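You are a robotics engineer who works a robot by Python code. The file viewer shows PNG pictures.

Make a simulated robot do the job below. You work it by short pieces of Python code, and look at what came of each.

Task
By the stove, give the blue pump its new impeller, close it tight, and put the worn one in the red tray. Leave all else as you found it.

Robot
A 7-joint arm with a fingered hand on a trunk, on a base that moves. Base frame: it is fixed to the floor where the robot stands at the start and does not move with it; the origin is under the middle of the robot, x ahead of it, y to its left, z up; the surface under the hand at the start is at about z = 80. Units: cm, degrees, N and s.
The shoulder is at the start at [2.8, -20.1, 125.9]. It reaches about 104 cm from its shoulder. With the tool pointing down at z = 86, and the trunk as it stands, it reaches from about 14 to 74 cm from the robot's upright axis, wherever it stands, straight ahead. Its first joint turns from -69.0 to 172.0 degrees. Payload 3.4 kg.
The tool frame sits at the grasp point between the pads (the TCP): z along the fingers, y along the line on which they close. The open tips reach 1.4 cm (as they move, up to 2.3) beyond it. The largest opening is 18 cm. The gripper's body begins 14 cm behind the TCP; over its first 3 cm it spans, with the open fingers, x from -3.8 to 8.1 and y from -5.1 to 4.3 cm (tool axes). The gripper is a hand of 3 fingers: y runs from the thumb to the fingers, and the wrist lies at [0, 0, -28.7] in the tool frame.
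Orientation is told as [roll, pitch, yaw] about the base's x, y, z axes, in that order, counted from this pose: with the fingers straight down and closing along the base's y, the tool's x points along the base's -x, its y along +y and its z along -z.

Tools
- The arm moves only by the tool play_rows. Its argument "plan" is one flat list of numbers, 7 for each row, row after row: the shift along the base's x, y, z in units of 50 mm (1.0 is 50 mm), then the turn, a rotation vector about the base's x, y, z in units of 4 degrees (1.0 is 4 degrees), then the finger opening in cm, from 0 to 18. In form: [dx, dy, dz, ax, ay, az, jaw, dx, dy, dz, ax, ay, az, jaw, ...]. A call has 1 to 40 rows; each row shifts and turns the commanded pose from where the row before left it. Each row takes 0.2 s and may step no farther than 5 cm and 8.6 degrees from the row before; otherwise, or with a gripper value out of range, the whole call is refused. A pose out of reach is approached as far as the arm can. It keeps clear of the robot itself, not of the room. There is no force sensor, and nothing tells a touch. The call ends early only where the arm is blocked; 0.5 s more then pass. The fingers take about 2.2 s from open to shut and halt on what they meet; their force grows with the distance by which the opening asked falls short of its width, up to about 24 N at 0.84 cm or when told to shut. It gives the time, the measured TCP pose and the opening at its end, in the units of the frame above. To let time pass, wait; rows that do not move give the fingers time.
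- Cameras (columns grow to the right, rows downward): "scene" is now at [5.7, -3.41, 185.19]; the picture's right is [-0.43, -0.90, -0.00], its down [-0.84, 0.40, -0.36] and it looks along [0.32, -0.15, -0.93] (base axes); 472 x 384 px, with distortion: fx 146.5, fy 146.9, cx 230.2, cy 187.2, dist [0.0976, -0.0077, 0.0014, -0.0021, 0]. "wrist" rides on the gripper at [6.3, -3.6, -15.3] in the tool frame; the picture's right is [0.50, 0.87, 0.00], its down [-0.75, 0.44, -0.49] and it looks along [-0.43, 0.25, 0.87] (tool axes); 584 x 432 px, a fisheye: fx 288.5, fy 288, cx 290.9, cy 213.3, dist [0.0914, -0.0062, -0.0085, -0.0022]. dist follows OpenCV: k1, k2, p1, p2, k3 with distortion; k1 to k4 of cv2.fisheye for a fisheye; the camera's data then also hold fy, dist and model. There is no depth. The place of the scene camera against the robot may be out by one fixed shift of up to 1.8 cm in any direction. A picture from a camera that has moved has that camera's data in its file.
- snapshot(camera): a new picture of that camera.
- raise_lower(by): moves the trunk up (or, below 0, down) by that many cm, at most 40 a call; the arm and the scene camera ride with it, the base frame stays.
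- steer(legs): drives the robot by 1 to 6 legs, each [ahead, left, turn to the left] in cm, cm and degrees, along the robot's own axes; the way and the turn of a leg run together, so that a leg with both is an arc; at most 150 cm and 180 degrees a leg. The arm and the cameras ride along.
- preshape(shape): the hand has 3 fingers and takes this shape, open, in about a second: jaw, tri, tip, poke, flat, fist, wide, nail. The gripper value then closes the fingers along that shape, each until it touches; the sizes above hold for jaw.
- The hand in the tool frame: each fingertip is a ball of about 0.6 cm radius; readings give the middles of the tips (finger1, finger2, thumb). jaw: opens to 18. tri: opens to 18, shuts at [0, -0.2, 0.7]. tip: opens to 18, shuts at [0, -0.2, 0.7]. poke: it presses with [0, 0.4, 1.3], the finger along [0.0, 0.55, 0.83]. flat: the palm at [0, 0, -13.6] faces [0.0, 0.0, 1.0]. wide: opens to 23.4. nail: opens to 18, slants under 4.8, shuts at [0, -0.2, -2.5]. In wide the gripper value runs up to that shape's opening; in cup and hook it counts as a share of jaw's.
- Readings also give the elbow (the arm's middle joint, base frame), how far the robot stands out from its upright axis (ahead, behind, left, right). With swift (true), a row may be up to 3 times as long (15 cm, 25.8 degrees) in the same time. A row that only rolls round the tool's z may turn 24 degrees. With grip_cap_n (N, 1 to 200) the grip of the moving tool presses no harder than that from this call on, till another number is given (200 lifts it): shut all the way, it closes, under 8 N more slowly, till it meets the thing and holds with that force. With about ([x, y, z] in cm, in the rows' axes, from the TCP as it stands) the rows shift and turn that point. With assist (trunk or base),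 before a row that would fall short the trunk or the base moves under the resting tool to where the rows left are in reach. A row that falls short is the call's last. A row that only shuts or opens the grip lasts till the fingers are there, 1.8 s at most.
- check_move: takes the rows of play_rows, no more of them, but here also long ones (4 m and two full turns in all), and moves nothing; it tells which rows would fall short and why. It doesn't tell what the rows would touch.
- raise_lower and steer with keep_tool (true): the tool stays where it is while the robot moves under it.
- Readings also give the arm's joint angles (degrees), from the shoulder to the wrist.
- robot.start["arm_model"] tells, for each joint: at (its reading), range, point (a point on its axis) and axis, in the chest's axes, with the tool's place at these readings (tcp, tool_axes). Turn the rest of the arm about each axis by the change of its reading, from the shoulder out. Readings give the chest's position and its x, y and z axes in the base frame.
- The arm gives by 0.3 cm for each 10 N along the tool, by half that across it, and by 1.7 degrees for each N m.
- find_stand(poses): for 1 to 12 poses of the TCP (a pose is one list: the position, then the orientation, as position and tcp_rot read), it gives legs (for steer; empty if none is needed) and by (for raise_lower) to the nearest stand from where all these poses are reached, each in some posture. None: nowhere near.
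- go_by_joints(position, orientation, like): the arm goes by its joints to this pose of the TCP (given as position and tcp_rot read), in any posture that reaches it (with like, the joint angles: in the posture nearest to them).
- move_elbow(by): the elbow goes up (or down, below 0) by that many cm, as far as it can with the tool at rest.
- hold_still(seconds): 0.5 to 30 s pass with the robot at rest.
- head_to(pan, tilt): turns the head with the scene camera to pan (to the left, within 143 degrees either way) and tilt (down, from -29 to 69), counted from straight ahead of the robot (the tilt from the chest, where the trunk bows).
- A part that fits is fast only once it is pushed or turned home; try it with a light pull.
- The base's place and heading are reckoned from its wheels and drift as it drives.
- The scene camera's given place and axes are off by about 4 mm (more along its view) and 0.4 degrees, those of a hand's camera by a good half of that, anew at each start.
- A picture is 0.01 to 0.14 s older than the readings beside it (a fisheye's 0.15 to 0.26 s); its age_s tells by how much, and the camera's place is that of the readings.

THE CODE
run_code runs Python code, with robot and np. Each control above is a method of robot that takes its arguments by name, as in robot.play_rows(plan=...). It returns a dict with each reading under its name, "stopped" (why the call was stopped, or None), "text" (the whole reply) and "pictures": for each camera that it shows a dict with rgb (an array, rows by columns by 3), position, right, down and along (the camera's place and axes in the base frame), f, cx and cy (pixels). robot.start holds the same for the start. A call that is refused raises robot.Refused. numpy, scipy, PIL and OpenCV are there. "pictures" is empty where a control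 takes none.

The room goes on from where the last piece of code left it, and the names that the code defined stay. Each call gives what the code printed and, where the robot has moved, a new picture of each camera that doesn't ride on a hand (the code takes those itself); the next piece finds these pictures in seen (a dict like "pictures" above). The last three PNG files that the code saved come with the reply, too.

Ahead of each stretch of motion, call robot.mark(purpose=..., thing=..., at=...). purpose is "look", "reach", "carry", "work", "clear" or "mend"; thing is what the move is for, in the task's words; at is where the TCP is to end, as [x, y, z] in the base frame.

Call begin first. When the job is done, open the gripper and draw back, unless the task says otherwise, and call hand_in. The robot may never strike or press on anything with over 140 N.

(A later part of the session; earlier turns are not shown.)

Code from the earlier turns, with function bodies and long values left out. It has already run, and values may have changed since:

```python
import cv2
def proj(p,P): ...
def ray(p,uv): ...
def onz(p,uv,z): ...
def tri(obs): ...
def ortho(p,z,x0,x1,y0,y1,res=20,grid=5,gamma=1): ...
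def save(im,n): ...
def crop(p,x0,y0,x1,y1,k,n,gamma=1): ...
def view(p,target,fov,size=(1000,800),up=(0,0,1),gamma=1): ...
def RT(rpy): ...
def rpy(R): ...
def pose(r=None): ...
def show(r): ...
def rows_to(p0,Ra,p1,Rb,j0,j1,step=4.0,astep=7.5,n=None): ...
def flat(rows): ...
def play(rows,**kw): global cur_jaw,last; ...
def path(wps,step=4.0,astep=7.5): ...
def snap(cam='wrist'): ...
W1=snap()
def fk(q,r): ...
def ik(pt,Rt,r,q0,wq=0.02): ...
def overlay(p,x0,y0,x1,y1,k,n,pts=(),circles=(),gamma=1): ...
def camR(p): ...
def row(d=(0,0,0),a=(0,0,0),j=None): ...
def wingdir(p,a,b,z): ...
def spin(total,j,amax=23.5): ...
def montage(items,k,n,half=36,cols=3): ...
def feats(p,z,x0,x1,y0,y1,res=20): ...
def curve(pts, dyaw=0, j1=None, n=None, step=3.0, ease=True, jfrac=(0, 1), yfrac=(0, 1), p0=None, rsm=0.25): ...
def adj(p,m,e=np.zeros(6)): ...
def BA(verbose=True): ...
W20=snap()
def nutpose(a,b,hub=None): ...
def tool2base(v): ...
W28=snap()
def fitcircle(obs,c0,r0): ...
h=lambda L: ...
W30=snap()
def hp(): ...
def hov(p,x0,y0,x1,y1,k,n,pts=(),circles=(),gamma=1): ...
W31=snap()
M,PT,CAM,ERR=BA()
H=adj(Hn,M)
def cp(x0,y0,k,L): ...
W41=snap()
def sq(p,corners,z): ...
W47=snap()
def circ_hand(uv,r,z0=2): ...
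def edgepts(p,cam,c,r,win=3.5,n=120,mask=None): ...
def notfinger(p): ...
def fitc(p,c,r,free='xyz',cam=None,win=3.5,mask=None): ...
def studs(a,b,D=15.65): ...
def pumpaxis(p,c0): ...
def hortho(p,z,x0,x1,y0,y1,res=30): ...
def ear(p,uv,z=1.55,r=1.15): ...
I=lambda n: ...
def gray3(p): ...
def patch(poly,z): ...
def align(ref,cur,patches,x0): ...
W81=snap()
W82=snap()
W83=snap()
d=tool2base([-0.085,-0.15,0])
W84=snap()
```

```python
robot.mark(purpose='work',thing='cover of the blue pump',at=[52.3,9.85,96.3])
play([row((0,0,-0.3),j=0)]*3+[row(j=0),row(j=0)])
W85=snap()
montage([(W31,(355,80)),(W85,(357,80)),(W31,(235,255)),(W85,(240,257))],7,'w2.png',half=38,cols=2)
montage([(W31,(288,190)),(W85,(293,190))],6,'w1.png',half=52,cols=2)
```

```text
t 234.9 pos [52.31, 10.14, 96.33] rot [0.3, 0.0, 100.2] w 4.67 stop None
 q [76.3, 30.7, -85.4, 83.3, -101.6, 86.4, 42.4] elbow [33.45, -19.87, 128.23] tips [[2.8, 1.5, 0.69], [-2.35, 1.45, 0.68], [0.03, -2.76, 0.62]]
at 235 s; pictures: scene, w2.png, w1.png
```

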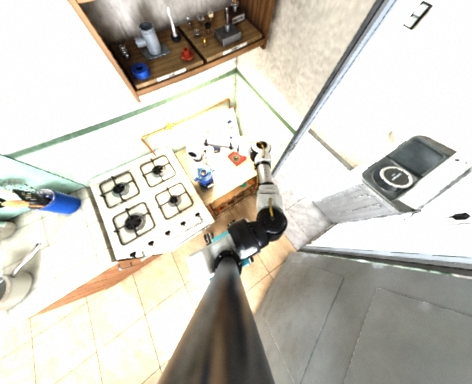

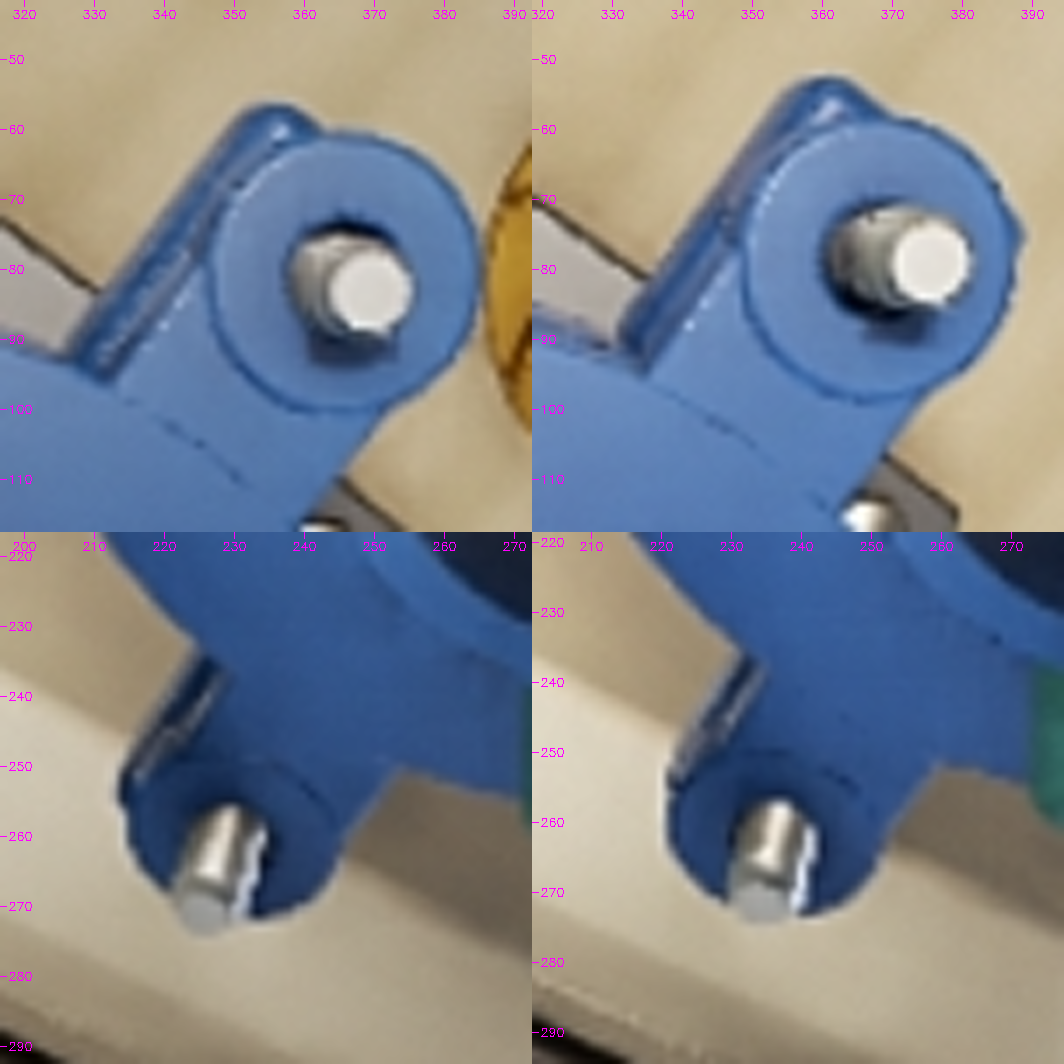

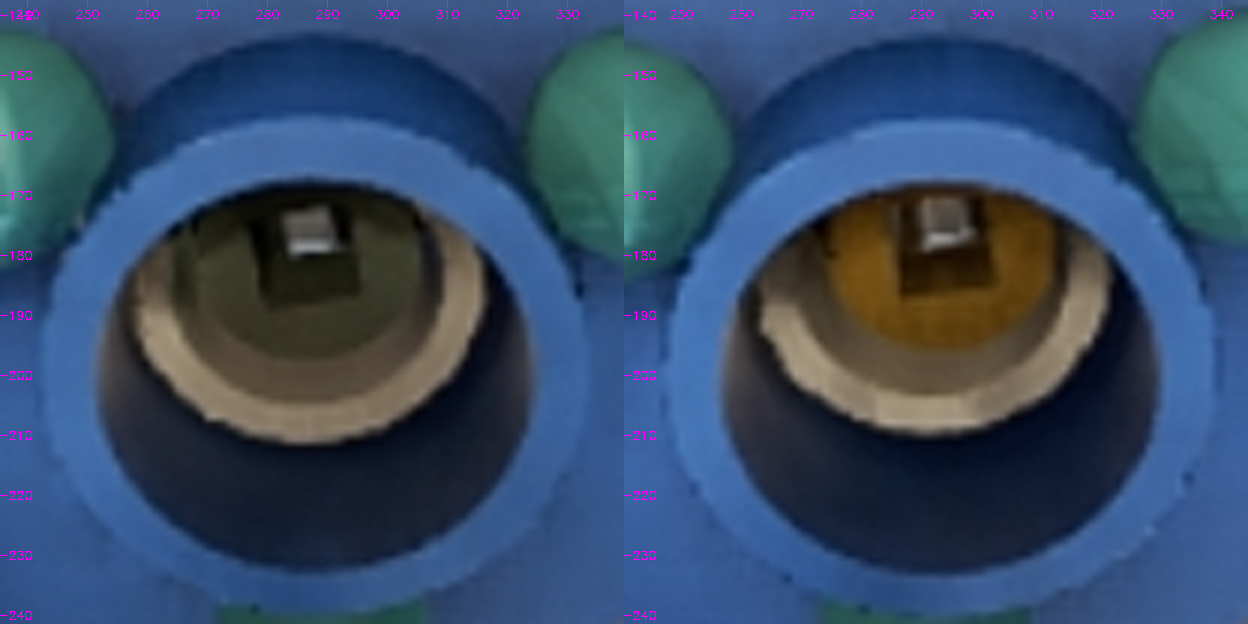

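```python
d=tool2base([0.12,0.06,0]);d[2]=0
play([row(d+[0,0,0.2],j=0),row(j=0)])
robot.mark(purpose='clear',thing='cover of the blue pump',at=[52.25,9.9,99.5])
play([row(j=7.0),row((0,0,1.2),j=7.0),row((0,0,2.0),j=7.0),row(j=7.0)])
W86=snap()
montage([(W30,(290,165)),(W86,(292,165))],3,'w1.png',half=110,cols=2)
c47=adj(W47,M)
print('nut A',wingdir(c47,(228.3,47.8),(258.5,48.3),81.9),'nut B',wingdir(c47,(285,4.8),(307,31.5),81.9))
c41=adj(W41,M);print('nut B',wingdir(c41,(153,106),(195,146),81.9))
c28=adj(W28,M);print('nut A',wingdir(c28,(188.5,82.5),(210,143.5),81.9))
```

```text
t 235.7 pos [52.31, 9.83, 96.22] rot [0.2, 0.0, 100.3] w 4.67 stop None
 q [76.3, 31.0, -85.3, 83.4, -101.6, 86.3, 42.2] elbow [33.49, -19.93, 128.24] tips [[2.66, 1.56, 0.66], [-2.35, 1.45, 0.68], [0.03, -2.76, 0.62]]
t 237.7 pos [52.41, 9.82, 99.26] rot [0.1, -0.3, 100.3] w 7.11 stop None
 q [79.7, 31.7, -85.8, 84.9, -98.8, 87.9, 42.9] elbow [33.42, -20.21, 129.89] tips [[3.55, 2.07, 0.64], [-3.69, 2.1, 0.71], [-0.02, -4.08, 0.66]]
nut A (np.float64(38.50723584172687), np.float64(3.391398019631966), array([63.8051948 , -3.50621354, 81.9       ])) nut B (np.float64(171.153855066646), np.float64(3.7897126724739785), array([61.59441215, -9.78446073, 81.9       ]))
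nut B (np.float64(173.97141008765678), np.float64(3.643604842780211), array([ 61.6384878 , -10.04841584,  81.9       ]))
nut A (np.float64(37.85744668575879), np.float64(3.51931634989376), array([64.34204548, -3.64826361, 81.9       ]))
at 238 s; pictures: scene, w1.png
```

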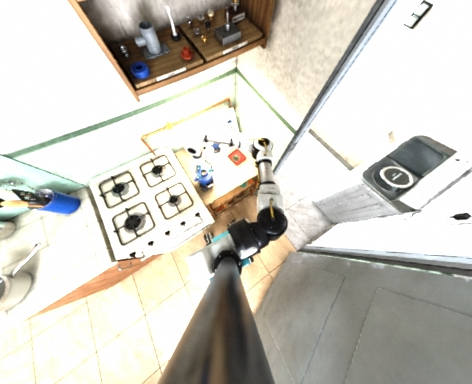

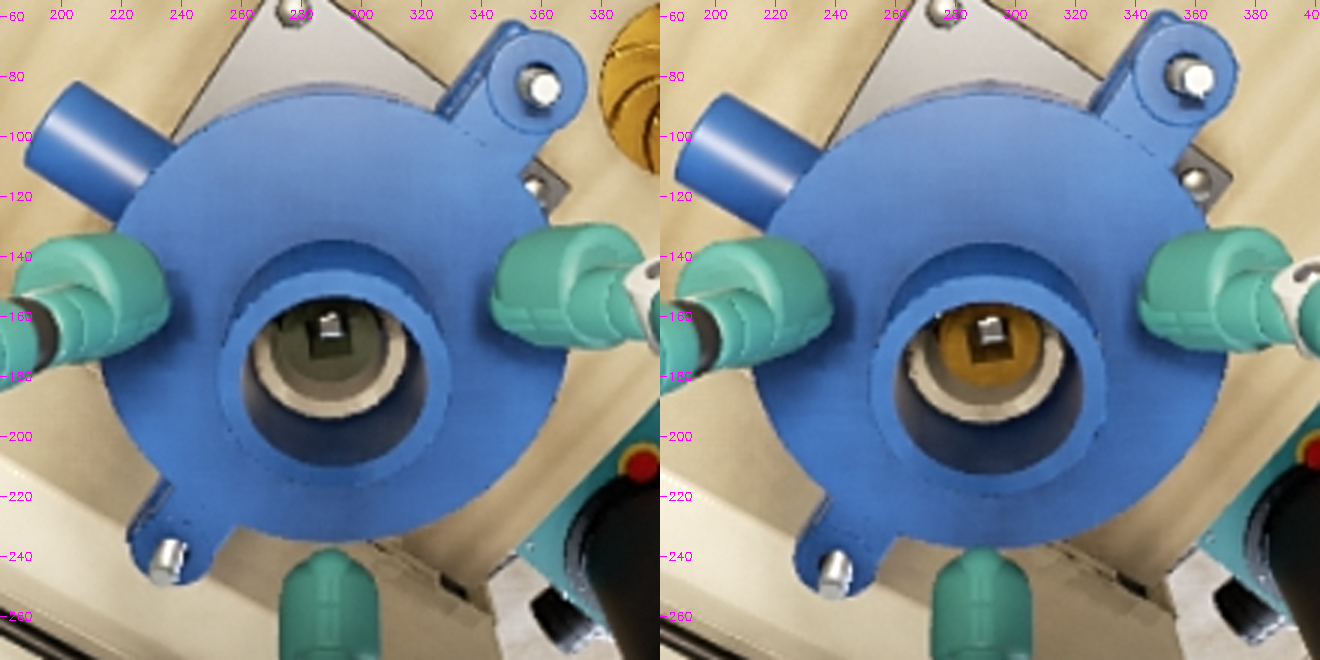

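```python
X,res=tri([(CAM['W2'],(201,329)),(CAM['W17'],(578.5,368)),(CAM['W22'],(186,431))][:2]);print(X,res,PT['sheet'])
X2,res=tri([(CAM['W2'],(2.5,236.5)),(adj(W1,M),(40.5,322.5))]);print(X2,res)
X3,res=tri([(CAM['W2'],(73,99.5)),(CAM['W4'],(60,243)),(CAM['W17'],(245.5,339))]);print(X3,res)
n=np.cross(X3-PT['sheet'],X-PT['sheet']);n/=np.linalg.norm(n);n*=-np.sign(n[0]);print(n)
for P in [(71.9,-2.4,86.4),(69,-2.8,82.5),(70.5,-2.6,93)]: print(P,(np.array(P)-PT['sheet'])@n)
```

```text
[ 81.45139359   9.9560146  107.12597558] [array([0.2, 0.3]), array([-0.7, -0. ])] [69.35644624  8.55668474 80.00845105]
[ 89.54878399 -32.15297941 106.24441394] [array([-1.4,  0.5]), array([ 1.6, -0.8])]
[ 73.46456328 -32.61974043  80.57315328] [array([-0.2, -0.1]), array([0.4, 0.5]), array([-0.3, -0.2])]
[-0.90833193 -0.08500682  0.4095204 ]
(71.9, -2.4, 86.4) 1.2384714540496122
(69, -2.8, 82.5) 2.30950721891432
(70.5, -2.6, 93) 5.229972126661669
at 238 s; pictures: none, as the robot has not moved
```

```python
rows=curve([(53,8,102),(63,-3,102),(64.0,-3.55,94),(64.0,-3.55,84.6)],dyaw=276.5-100.3,j1=4.0,n=26,yfrac=(0,0.85))+[row(j=4.0)]
t=robot.check_move(plan=flat(rows))['text'];print(t)
if t.startswith('every'):
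    robot.mark(purpose='reach',thing='right wing nut',at=[64,-3.55,81.4])
    play(rows)
    W87=snap(); hov(W87,238,120,338,220,9,'w1.png')
```

```text
every row is in reach
fingertips at the last pose, as now bent (base frame): [[65.6, 0.2, 83.8], [66.4, -7.1, 83.8], [59.8, -4.1, 83.8]]
t 243.3 pos [64.0, -3.66, 84.62] rot [0.1, 0.0, -83.6] w 4.04 stop None
 q [71.4, 28.5, -89.3, 48.2, -97.4, 72.6, -165.6] elbow [33.26, -18.42, 124.77] tips [[2.25, 1.32, 0.73], [-2.29, 1.34, 0.67], [0.01, -2.7, 0.74]]
at 243 s; pictures: scene, w1.png
```

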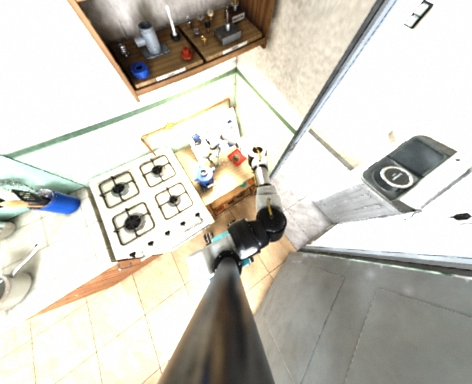

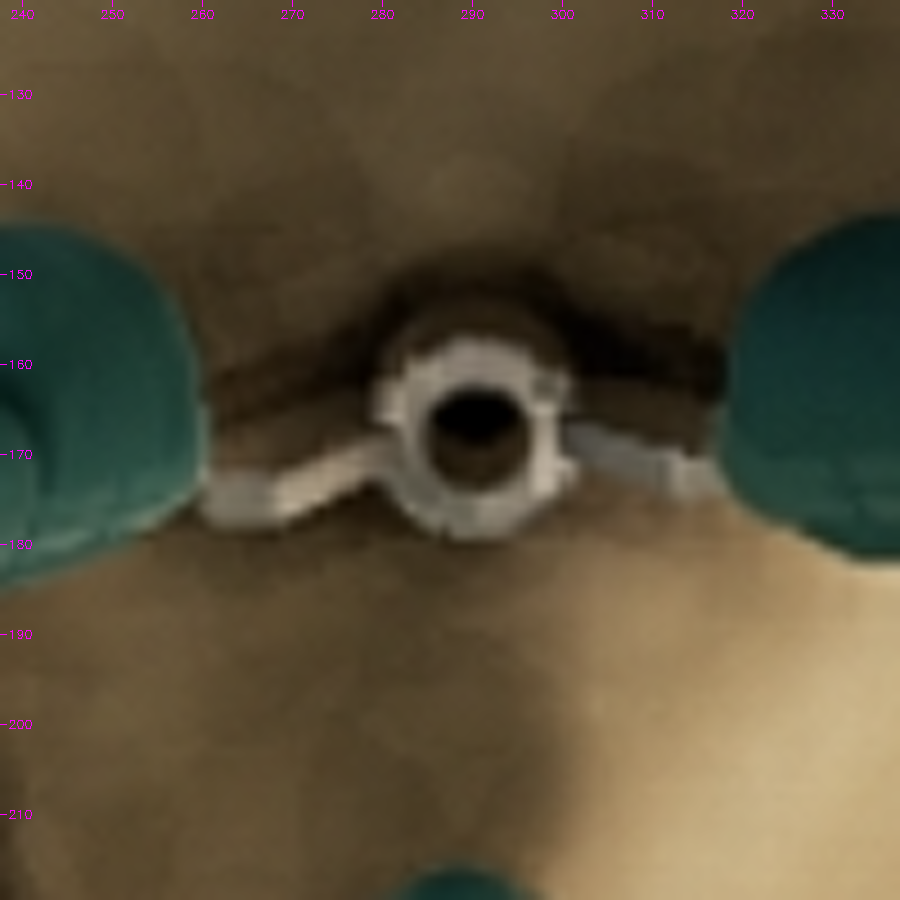

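```python
print(fitc(W87,onz(H,[(290.4,168.3)],3.7)[0],0.42,'xyr',win=2),nutpose((264,175.3),(316,172.3)))
c=onz(H,[(290.4,168.3)],3.7)[0];d=tool2base([c[0],c[1],0]);d[2]=0;print(c)
play([row(d*.8+[0,0,-1.3],(0,0,2.5),j=3.8),row((0,0,-1.1),j=3.5),row((0,0,-0.5),j=3.2),row((0,0,-0.2),j=3.2),row(j=3.2)])
W88=snap(); montage([(W20,(288,190)),(W88,(288,190))],8,'w1.png',half=45,cols=2)
```

```text
(array([ 0.352, -0.041,  3.7  ,  0.429]), 120, 0.008) {'wingz': np.float64(3.07), 'c': array([ 0.19, -0.01]), 'ang': np.float64(56.3)}
[ 0.34969927 -0.0592005   3.7       ]
t 244.7 pos [63.93, -3.19, 81.49] rot [0.0, 0.1, -81.1] w 3.3 stop None
 q [68.9, 26.3, -89.4, 44.1, -97.4, 70.0, -169.8] elbow [32.97, -17.19, 123.13] tips [[1.95, 1.12, 0.69], [-1.87, 1.12, 0.7], [0.07, -2.16, 0.75]]
at 245 s; pictures: scene, w1.png
```

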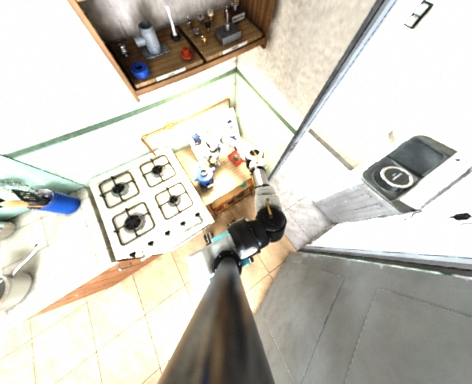

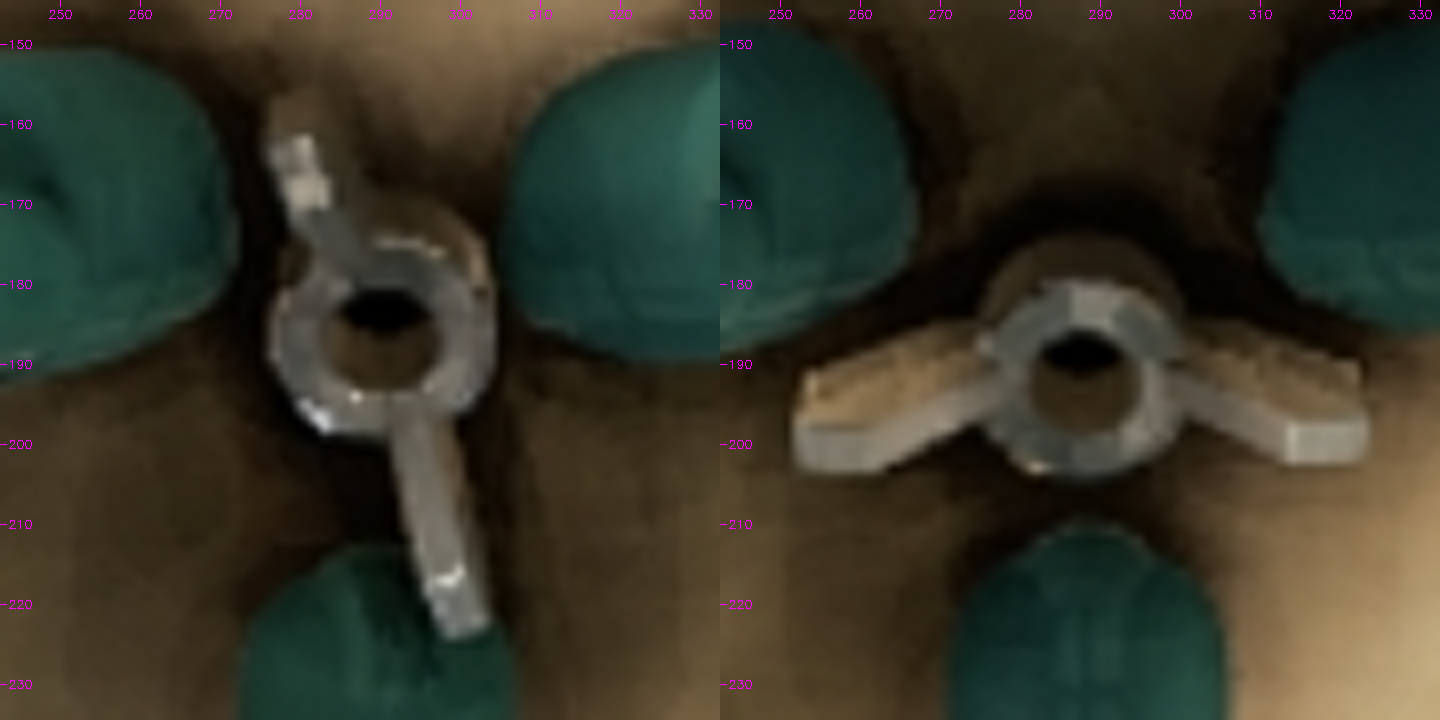

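```python
play([row((0,0,-0.15),j=2.8),row(j=0)],grip_cap_n=6)
W89=snap()
robot.mark(purpose='carry',thing='right wing nut',at=[53.1,1.95,97])
play([row((0,0,z),(0,0,-0.7),j=0) for z in (0.5,0.8,1.2)]+[row(j=0)])
W90=snap(); montage([(W89,(288,190)),(W90,(288,190))],8,'w1.png',half=45,cols=2)
```

```text
t 246.1 pos [63.91, -3.26, 81.31] rot [0.0, 0.1, -81.1] w 1.43 stop None
 q [68.8, 26.2, -89.3, 43.7, -97.4, 69.9, -169.9] elbow [33.0, -17.12, 122.93] tips [[0.99, 0.61, 0.7], [-1.18, 0.67, 0.68], [-0.05, -1.18, 0.67]]
t 247.4 pos [63.71, -3.03, 83.65] rot [0.0, 0.2, -83.1] w 1.43 stop None
 q [70.6, 27.8, -89.3, 47.4, -97.4, 71.9, -166.0] elbow [33.25, -18.05, 124.0] tips [[0.99, 0.61, 0.7], [-1.18, 0.67, 0.68], [-0.05, -1.18, 0.67]]
at 247 s; pictures: scene, w1.png
```

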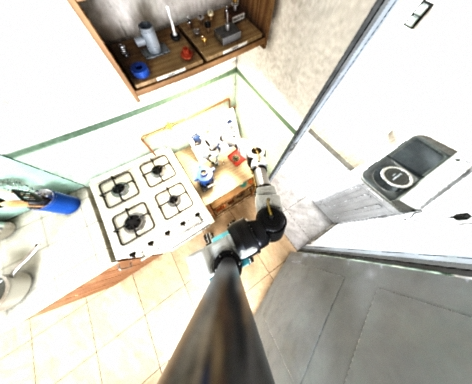

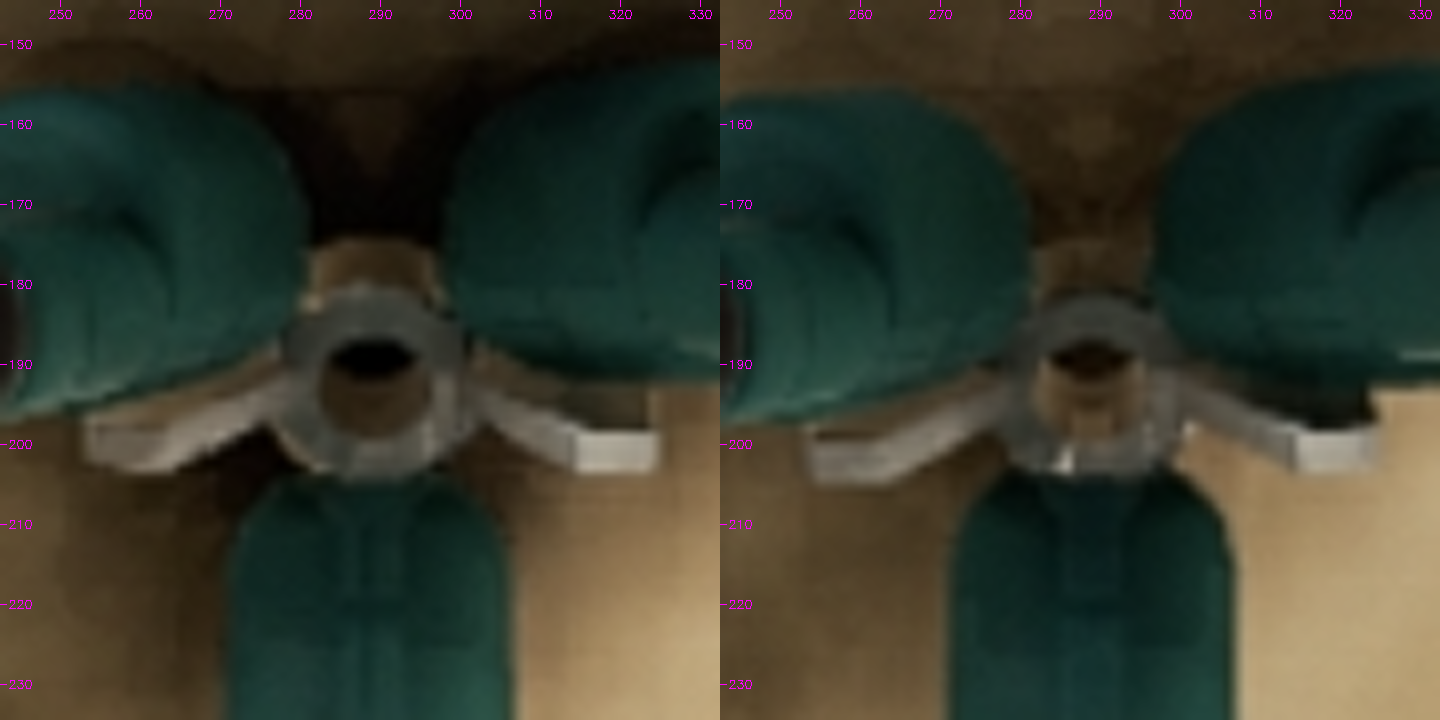

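```python
play(curve([(63.7,-3,100.5),(53.1,1.95,102),(53.1,1.95,100.0)],dyaw=3.0,yfrac=(0.5,1))+[row(j=0)])
W91=snap(); hov(W91,248,130,328,210,12,'w1.png');save(cv2.resize(W91['rgb'],None,fx=2,fy=2,interpolation=cv2.INTER_CUBIC),'w.png')
```

```text
t 250.3 pos [53.08, 1.58, 100.36] rot [0.2, 0.3, -80.4] w 1.43 stop None
 q [82.6, 41.3, -88.7, 87.0, -95.7, 85.8, -143.8] elbow [30.6, -25.9, 132.15] tips [[0.99, 0.61, 0.7], [-1.18, 0.67, 0.68], [-0.05, -1.18, 0.67]]
at 250 s; pictures: scene, w1.png, w.png
```

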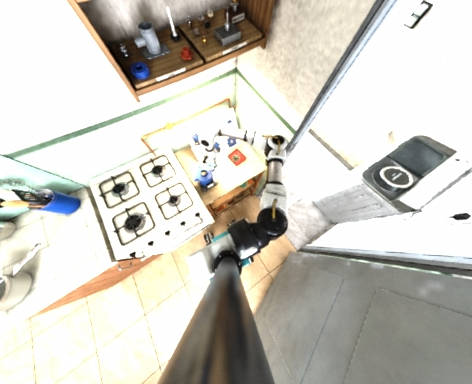

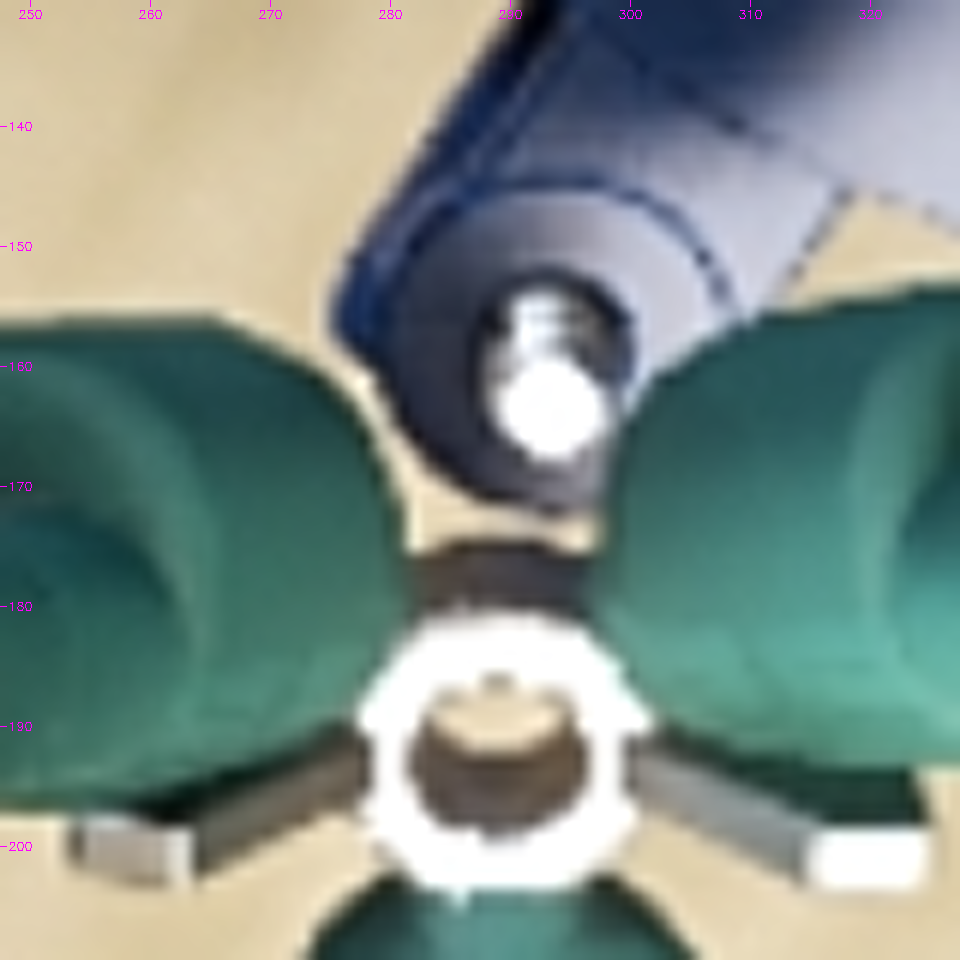

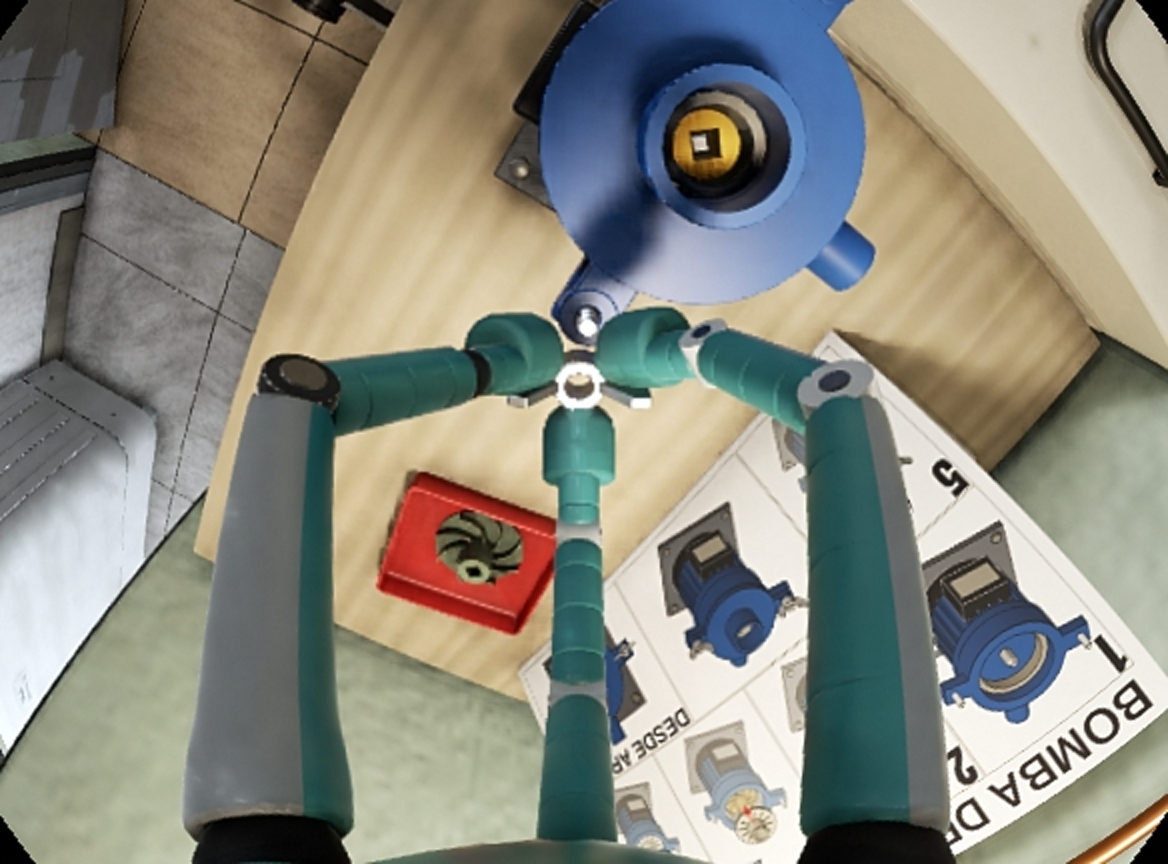

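```python
n86=fitc(W86,(0,0.2,2.2),2.05,'xyz',win=4); s86=studs((359,81),(239.7,250.5)); print(n86,s86,fitc(W86,(0,0.2,5.1),6.0,'xyz',win=4))
n30=fitc(W30,(0,0.2,2.2),2.05,'xyz',win=4); print(n30,studs((360.8,84.5),(233.5,245.5)))
def neck(p,uv,z): return fitc(p,onz(H,[uv],z)[0],2.05,'xyz',win=4)
n91=neck(W91,(364,72),3.1); print('neck',n91,'cover',fitc(W91,[*n91[0][:2],n91[0][2]+2.9],6.0,'xyz',win=4))
for z in (4.5,4.7,4.9): 
    c=onz(H,[(293.3,163.3)],z)[0]; print(c,np.linalg.norm(c[:2]-n91[0][:2]))
print('nut top',fitc(W91,onz(H,[(288.9,193)],0.5)[0],0.44,'xyr',win=2),nutpose((258,200.3),(319.6,200.8)))
print('nut W89 (level)',fitc(W89,onz(H,[(289,193)],0.5)[0],0.44,'xyr',win=2),nutpose((258,200.5),(319.3,200.9)))
```

```text
(array([-0.059,  0.229,  1.853,  2.05 ]), 120, 0.008) (array([-0.08,  0.29,  3.71]), np.float64(-177.1)) (array([-0.016,  0.205,  4.611,  6.   ]), 72, 0.014)
(array([-0.067,  0.228,  2.251,  2.05 ]), 120, 0.009) (array([-0.15,  0.14,  4.02]), np.float64(-173.8))
neck (array([8.254, 0.593, 3.384, 2.05 ]), 117, 0.005) cover (array([8.225, 0.575, 6.161, 6.   ]), 89, 0.017)
[0.53335186 0.07615765 4.5       ] 7.73792826019986
[0.47416551 0.11296561 4.7       ] 7.794630058876857
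[0.41497916 0.14977357 4.9       ] 7.851541087548353
nut top (array([-0.02 ,  0.058,  0.5  ,  0.455]), 67, 0.009) {'wingz': np.float64(-0.47), 'c': array([-0.07,  0.08]), 'ang': np.float64(60.4)}
nut W89 (level) (array([-0.05 ,  0.101,  0.5  ,  0.425]), 97, 0.006) {'wingz': np.float64(-0.4), 'c': array([-0.11,  0.09]), 'ang': np.float64(60.3)}
at 250 s; pictures: none, as the robot has not moved
```

```python
ST=onz(H,[(293.3,163.3)],5.05)[0]; NK=n91[0][:3]; REL=ST-NK; print(ST,REL)
d=tool2base([0.40,0.09,0]);d[2]=0
play([row(d*.6+[0,0,-1.0],j=0),row(d*.4+[0,0,-1.1],j=0),row((0,0,-0.7),j=0),row((0,0,-0.35),j=0),row(j=0),row(j=0)])
W92=snap()
def studpos(p,guess):
    n=fitc(p,np.array(guess)-REL,2.05,'xyz',win=4); cv=fitc(p,n[0][:3]+[-0.03,-0.02,2.78],6.0,'xyz',win=3)
    return (n[0][:3]+REL).round(2),(cv[0][:3]-[-0.03,-0.02,2.78]+REL).round(2),n[1:],cv[1:]
print(studpos(W92,(-0.05,0.09,1.9)))
print('nut top',fitc(W92,onz(H,[(288.9,193)],0.5)[0],0.44,'xyr',win=2))
hov(W92,248,140,328,220,12,'w1.png')
```

```text
[0.37058939 0.17737954 5.05      ] [-7.88341061 -0.41562046  1.666     ]
t 251.6 pos [53.15, 2.05, 97.02] rot [0.2, 0.3, -80.3] w 1.43 stop None
 q [80.0, 40.2, -89.6, 85.6, -97.5, 83.1, -143.8] elbow [30.48, -25.29, 130.45] tips [[0.99, 0.61, 0.7], [-1.07, 0.71, 0.76], [-0.05, -1.18, 0.67]]
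(array([-0.17,  0.07,  1.61]), array([-0.17,  0.06,  1.62]), (112, 0.004), (67, 0.008))
nut top (array([-0.015,  0.054,  0.5  ,  0.463]), 65, 0.008)
at 252 s; pictures: scene, w1.png
```

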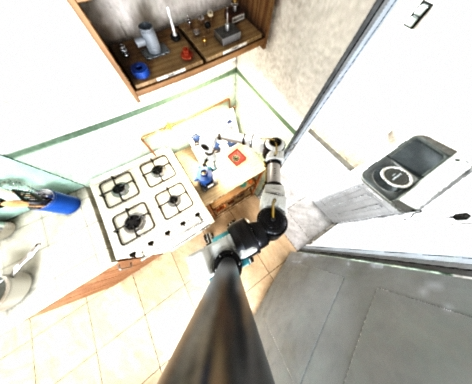

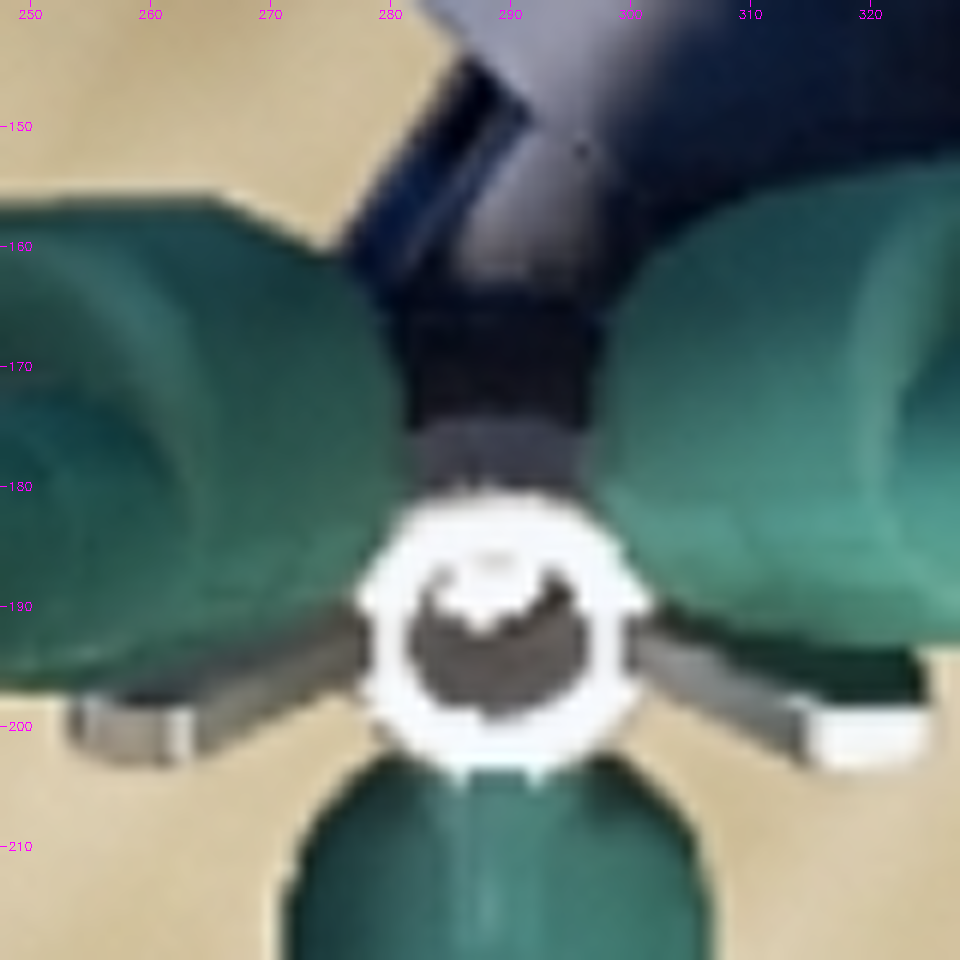

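```python
d=tool2base([-0.09,-0.02,0]);d[2]=0
robot.mark(purpose='work',thing='right wing nut',at=[53.1,1.95,96.3])
play([row(d,j=0),row((0,0,-0.2),j=0),row((0,0,-0.2),j=0),row((0,0,-0.2),j=0),row((0,0,-0.15),j=0),row(j=0),row(j=0)])
W93=snap(); print(studpos(W93,(-0.05,0.09,0.95)))
montage([(W92,(288,190)),(W93,(288,190))],8,'w1.png',half=45,cols=2)
```

```text
t 253.1 pos [53.33, 1.89, 96.54] rot [0.3, 0.4, -80.3] w 1.51 stop None
 q [79.5, 40.1, -89.7, 85.0, -97.7, 82.5, -144.2] elbow [30.54, -24.72, 130.37] tips [[0.99, 0.5, 0.6], [-1.14, 0.59, 0.61], [0.01, -1.33, 0.66]]
(array([-0.13, -0.  ,  1.03]), array([-0.13, -0.01,  1.08]), (112, 0.005), (68, 0.008))
at 253 s; pictures: scene, w1.png
```

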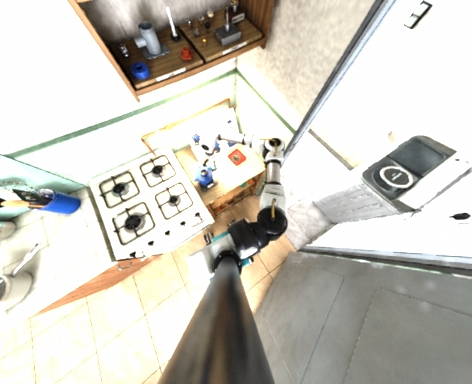

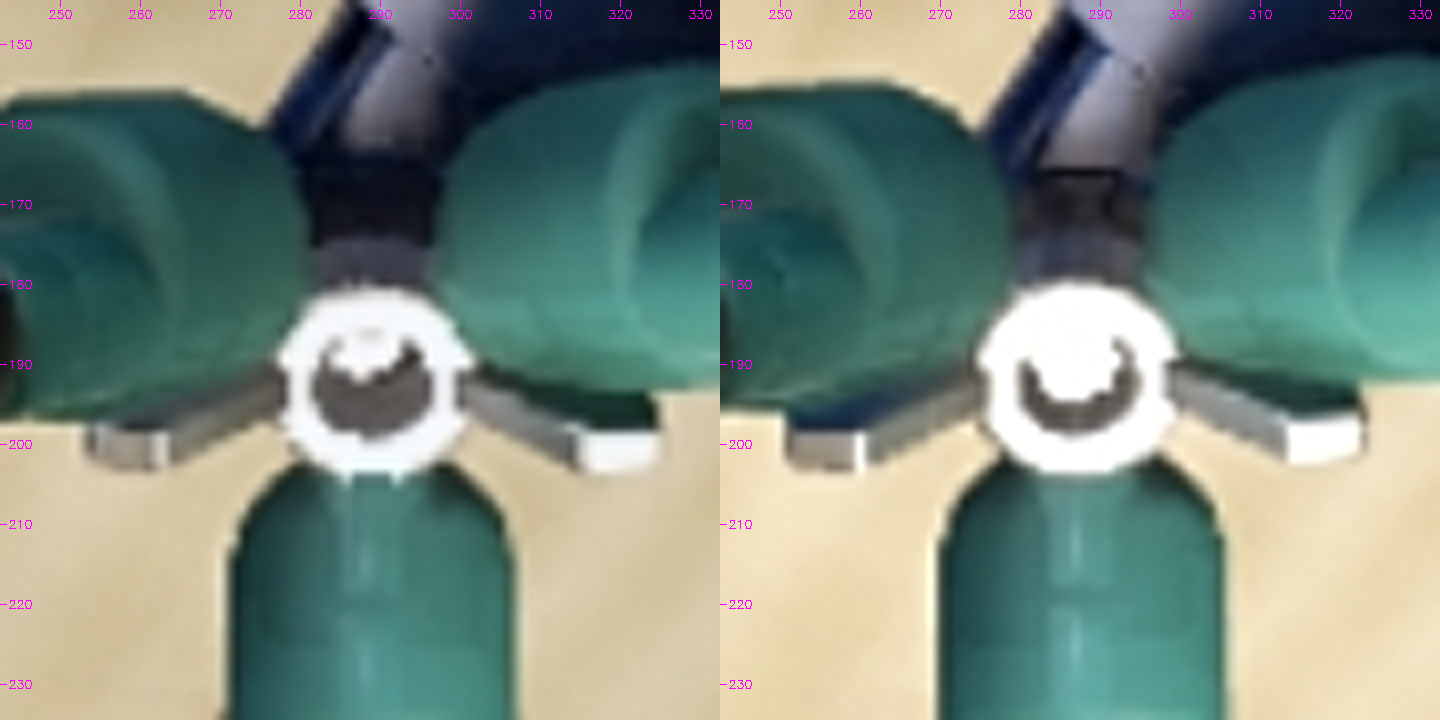

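```python
play([row((0,0,-0.08),j=0)]+[row(a=(0,0,a),j=0) for a in (-6,-10,-14)]+spin(-270,0)+[row(j=0)],grip_cap_n=6)
W94=snap()
montage([(W93,(288,190)),(W94,(288,190))],8,'w1.png',half=45,cols=2)
```

```text
t 257.1 pos [53.13, 1.94, 96.5] rot [0.1, 0.1, -19.7] w 1.56 stop None
 q [70.5, 39.4, -75.9, 85.1, -105.2, 90.0, 153.8] elbow [29.84, -24.86, 126.22] tips [[1.18, 0.63, 0.56], [-1.08, 0.55, 0.61], [0.01, -1.33, 0.66]]
at 257 s; pictures: scene, w1.png
```

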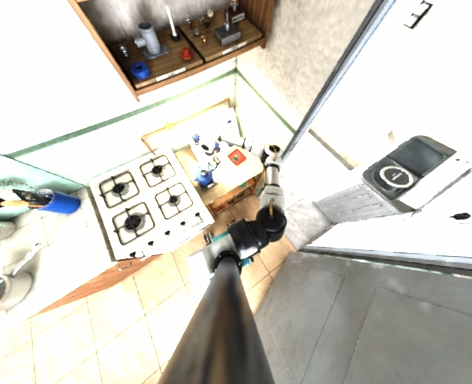

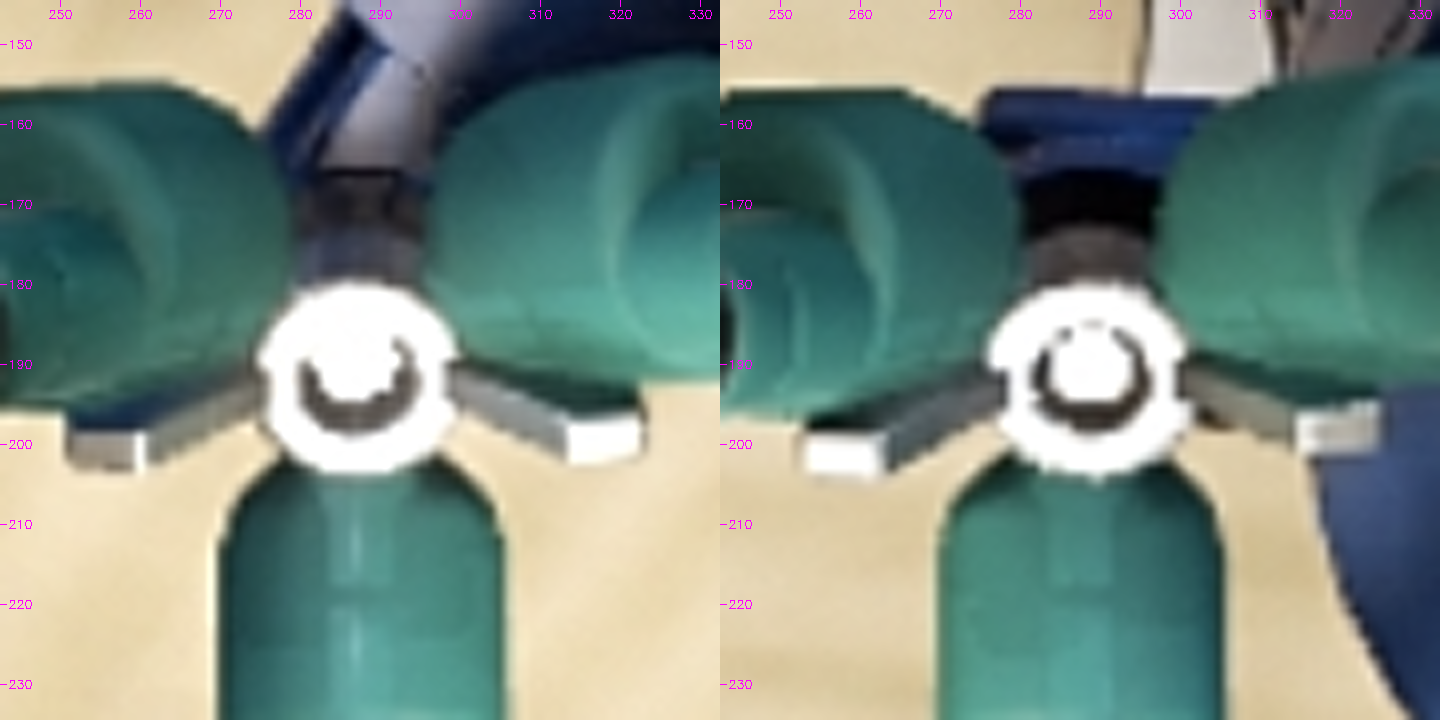

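```python
def stroke_in(back,fwd,dz=-0.08,cap=6):
    play([row(j=4.8)]+spin(back,4.8)+[row((0,0,dz),j=4.0),row(j=0)]+spin(-fwd,0)+[row(j=0)],grip_cap_n=cap)
    return snap()
W95=stroke_in(297,297,dz=-0.03)
montage([(W94,(288,190)),(W95,(288,190))],8,'w1.png',half=45,cols=2)
```

```text
t 266.9 pos [52.99, 2.18, 96.13] rot [0.2, 0.2, -20.2] w 1.39 stop None
 q [70.0, 39.3, -75.5, 85.3, -105.5, 90.0, 154.4] elbow [29.89, -24.95, 126.01] tips [[0.8, 0.59, 0.63], [-0.45, 0.8, 0.59], [-0.02, -1.38, 0.66]]
at 267 s; pictures: scene, w1.png
```

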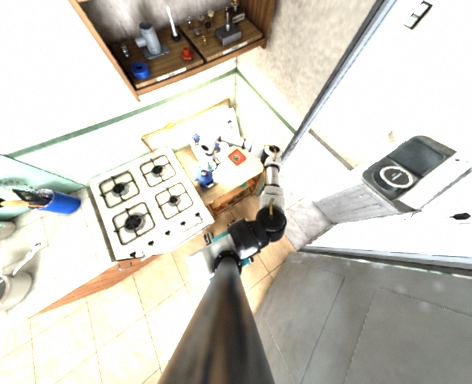

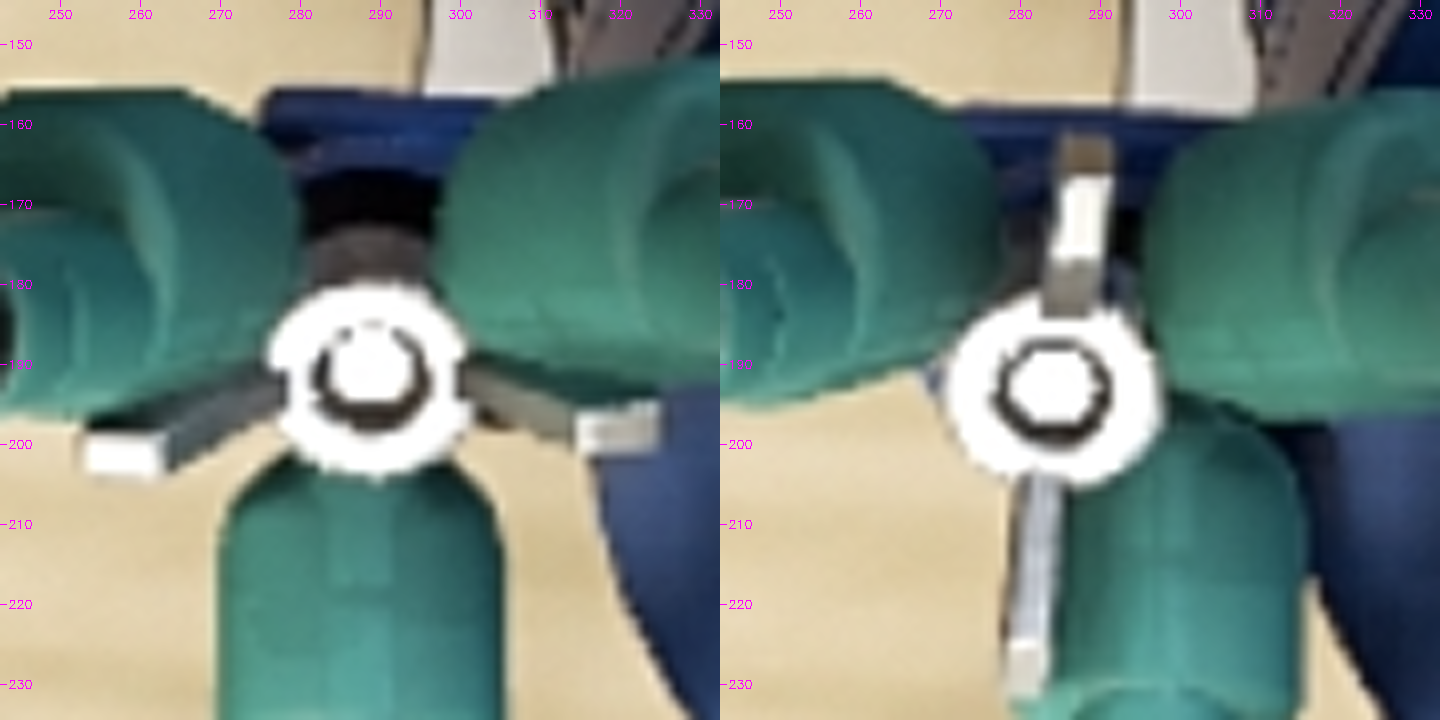

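```python
play([row(j=4.8)]+spin(276,4.8)+[row(j=4.8)])
W96=snap()
montage([(W95,(288,190)),(W96,(288,190))],8,'w1.png',half=45,cols=2)
```

```text
t 271.4 pos [53.1, 1.93, 96.2] rot [-0.2, 0.3, -104.2] w 4.87 stop None
 q [79.3, 40.2, -89.4, 85.1, -97.8, 82.8, -120.3] elbow [30.68, -25.49, 130.1] tips [[2.67, 1.44, 0.73], [-2.78, 1.6, 0.78], [0.0, -3.08, 0.66]]
at 271 s; pictures: scene, w1.png
```

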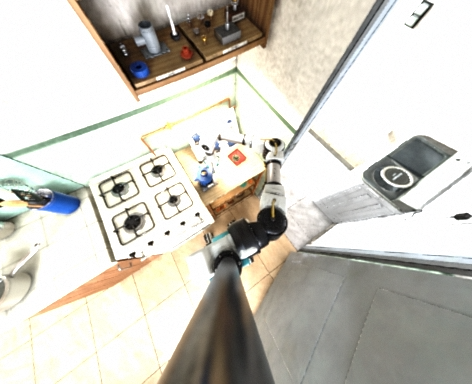

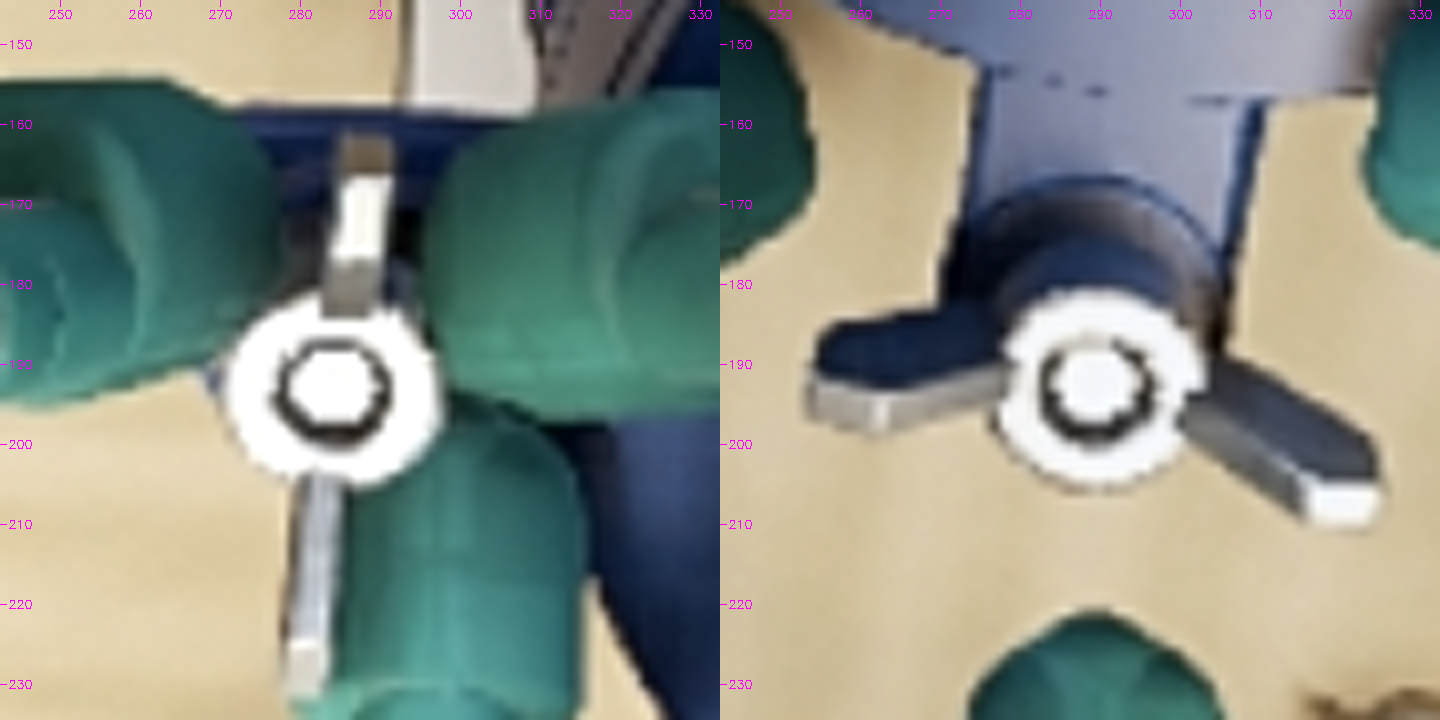

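```python
play([row((0,0,0),(0,0,-5.5),j=4.4),row((0,0,0),(0,0,-5.5),j=3.8),row(j=0)]+spin(-270,0,amax=20)+[row(j=0)],grip_cap_n=8)
W97=snap()
montage([(W96,(288,190)),(W97,(288,190))],8,'w1.png',half=45,cols=2)
```

```text
t 276.8 pos [53.24, 1.55, 96.2] rot [0.1, -0.2, -25.3] w 1.15 stop None
 q [70.3, 39.5, -75.9, 85.2, -105.7, 89.8, 159.4] elbow [29.69, -25.21, 126.11] tips [[1.29, -0.59, 0.64], [-0.83, 0.53, 0.56], [-0.02, -0.89, 0.47]]
at 277 s; pictures: scene, w1.png
```

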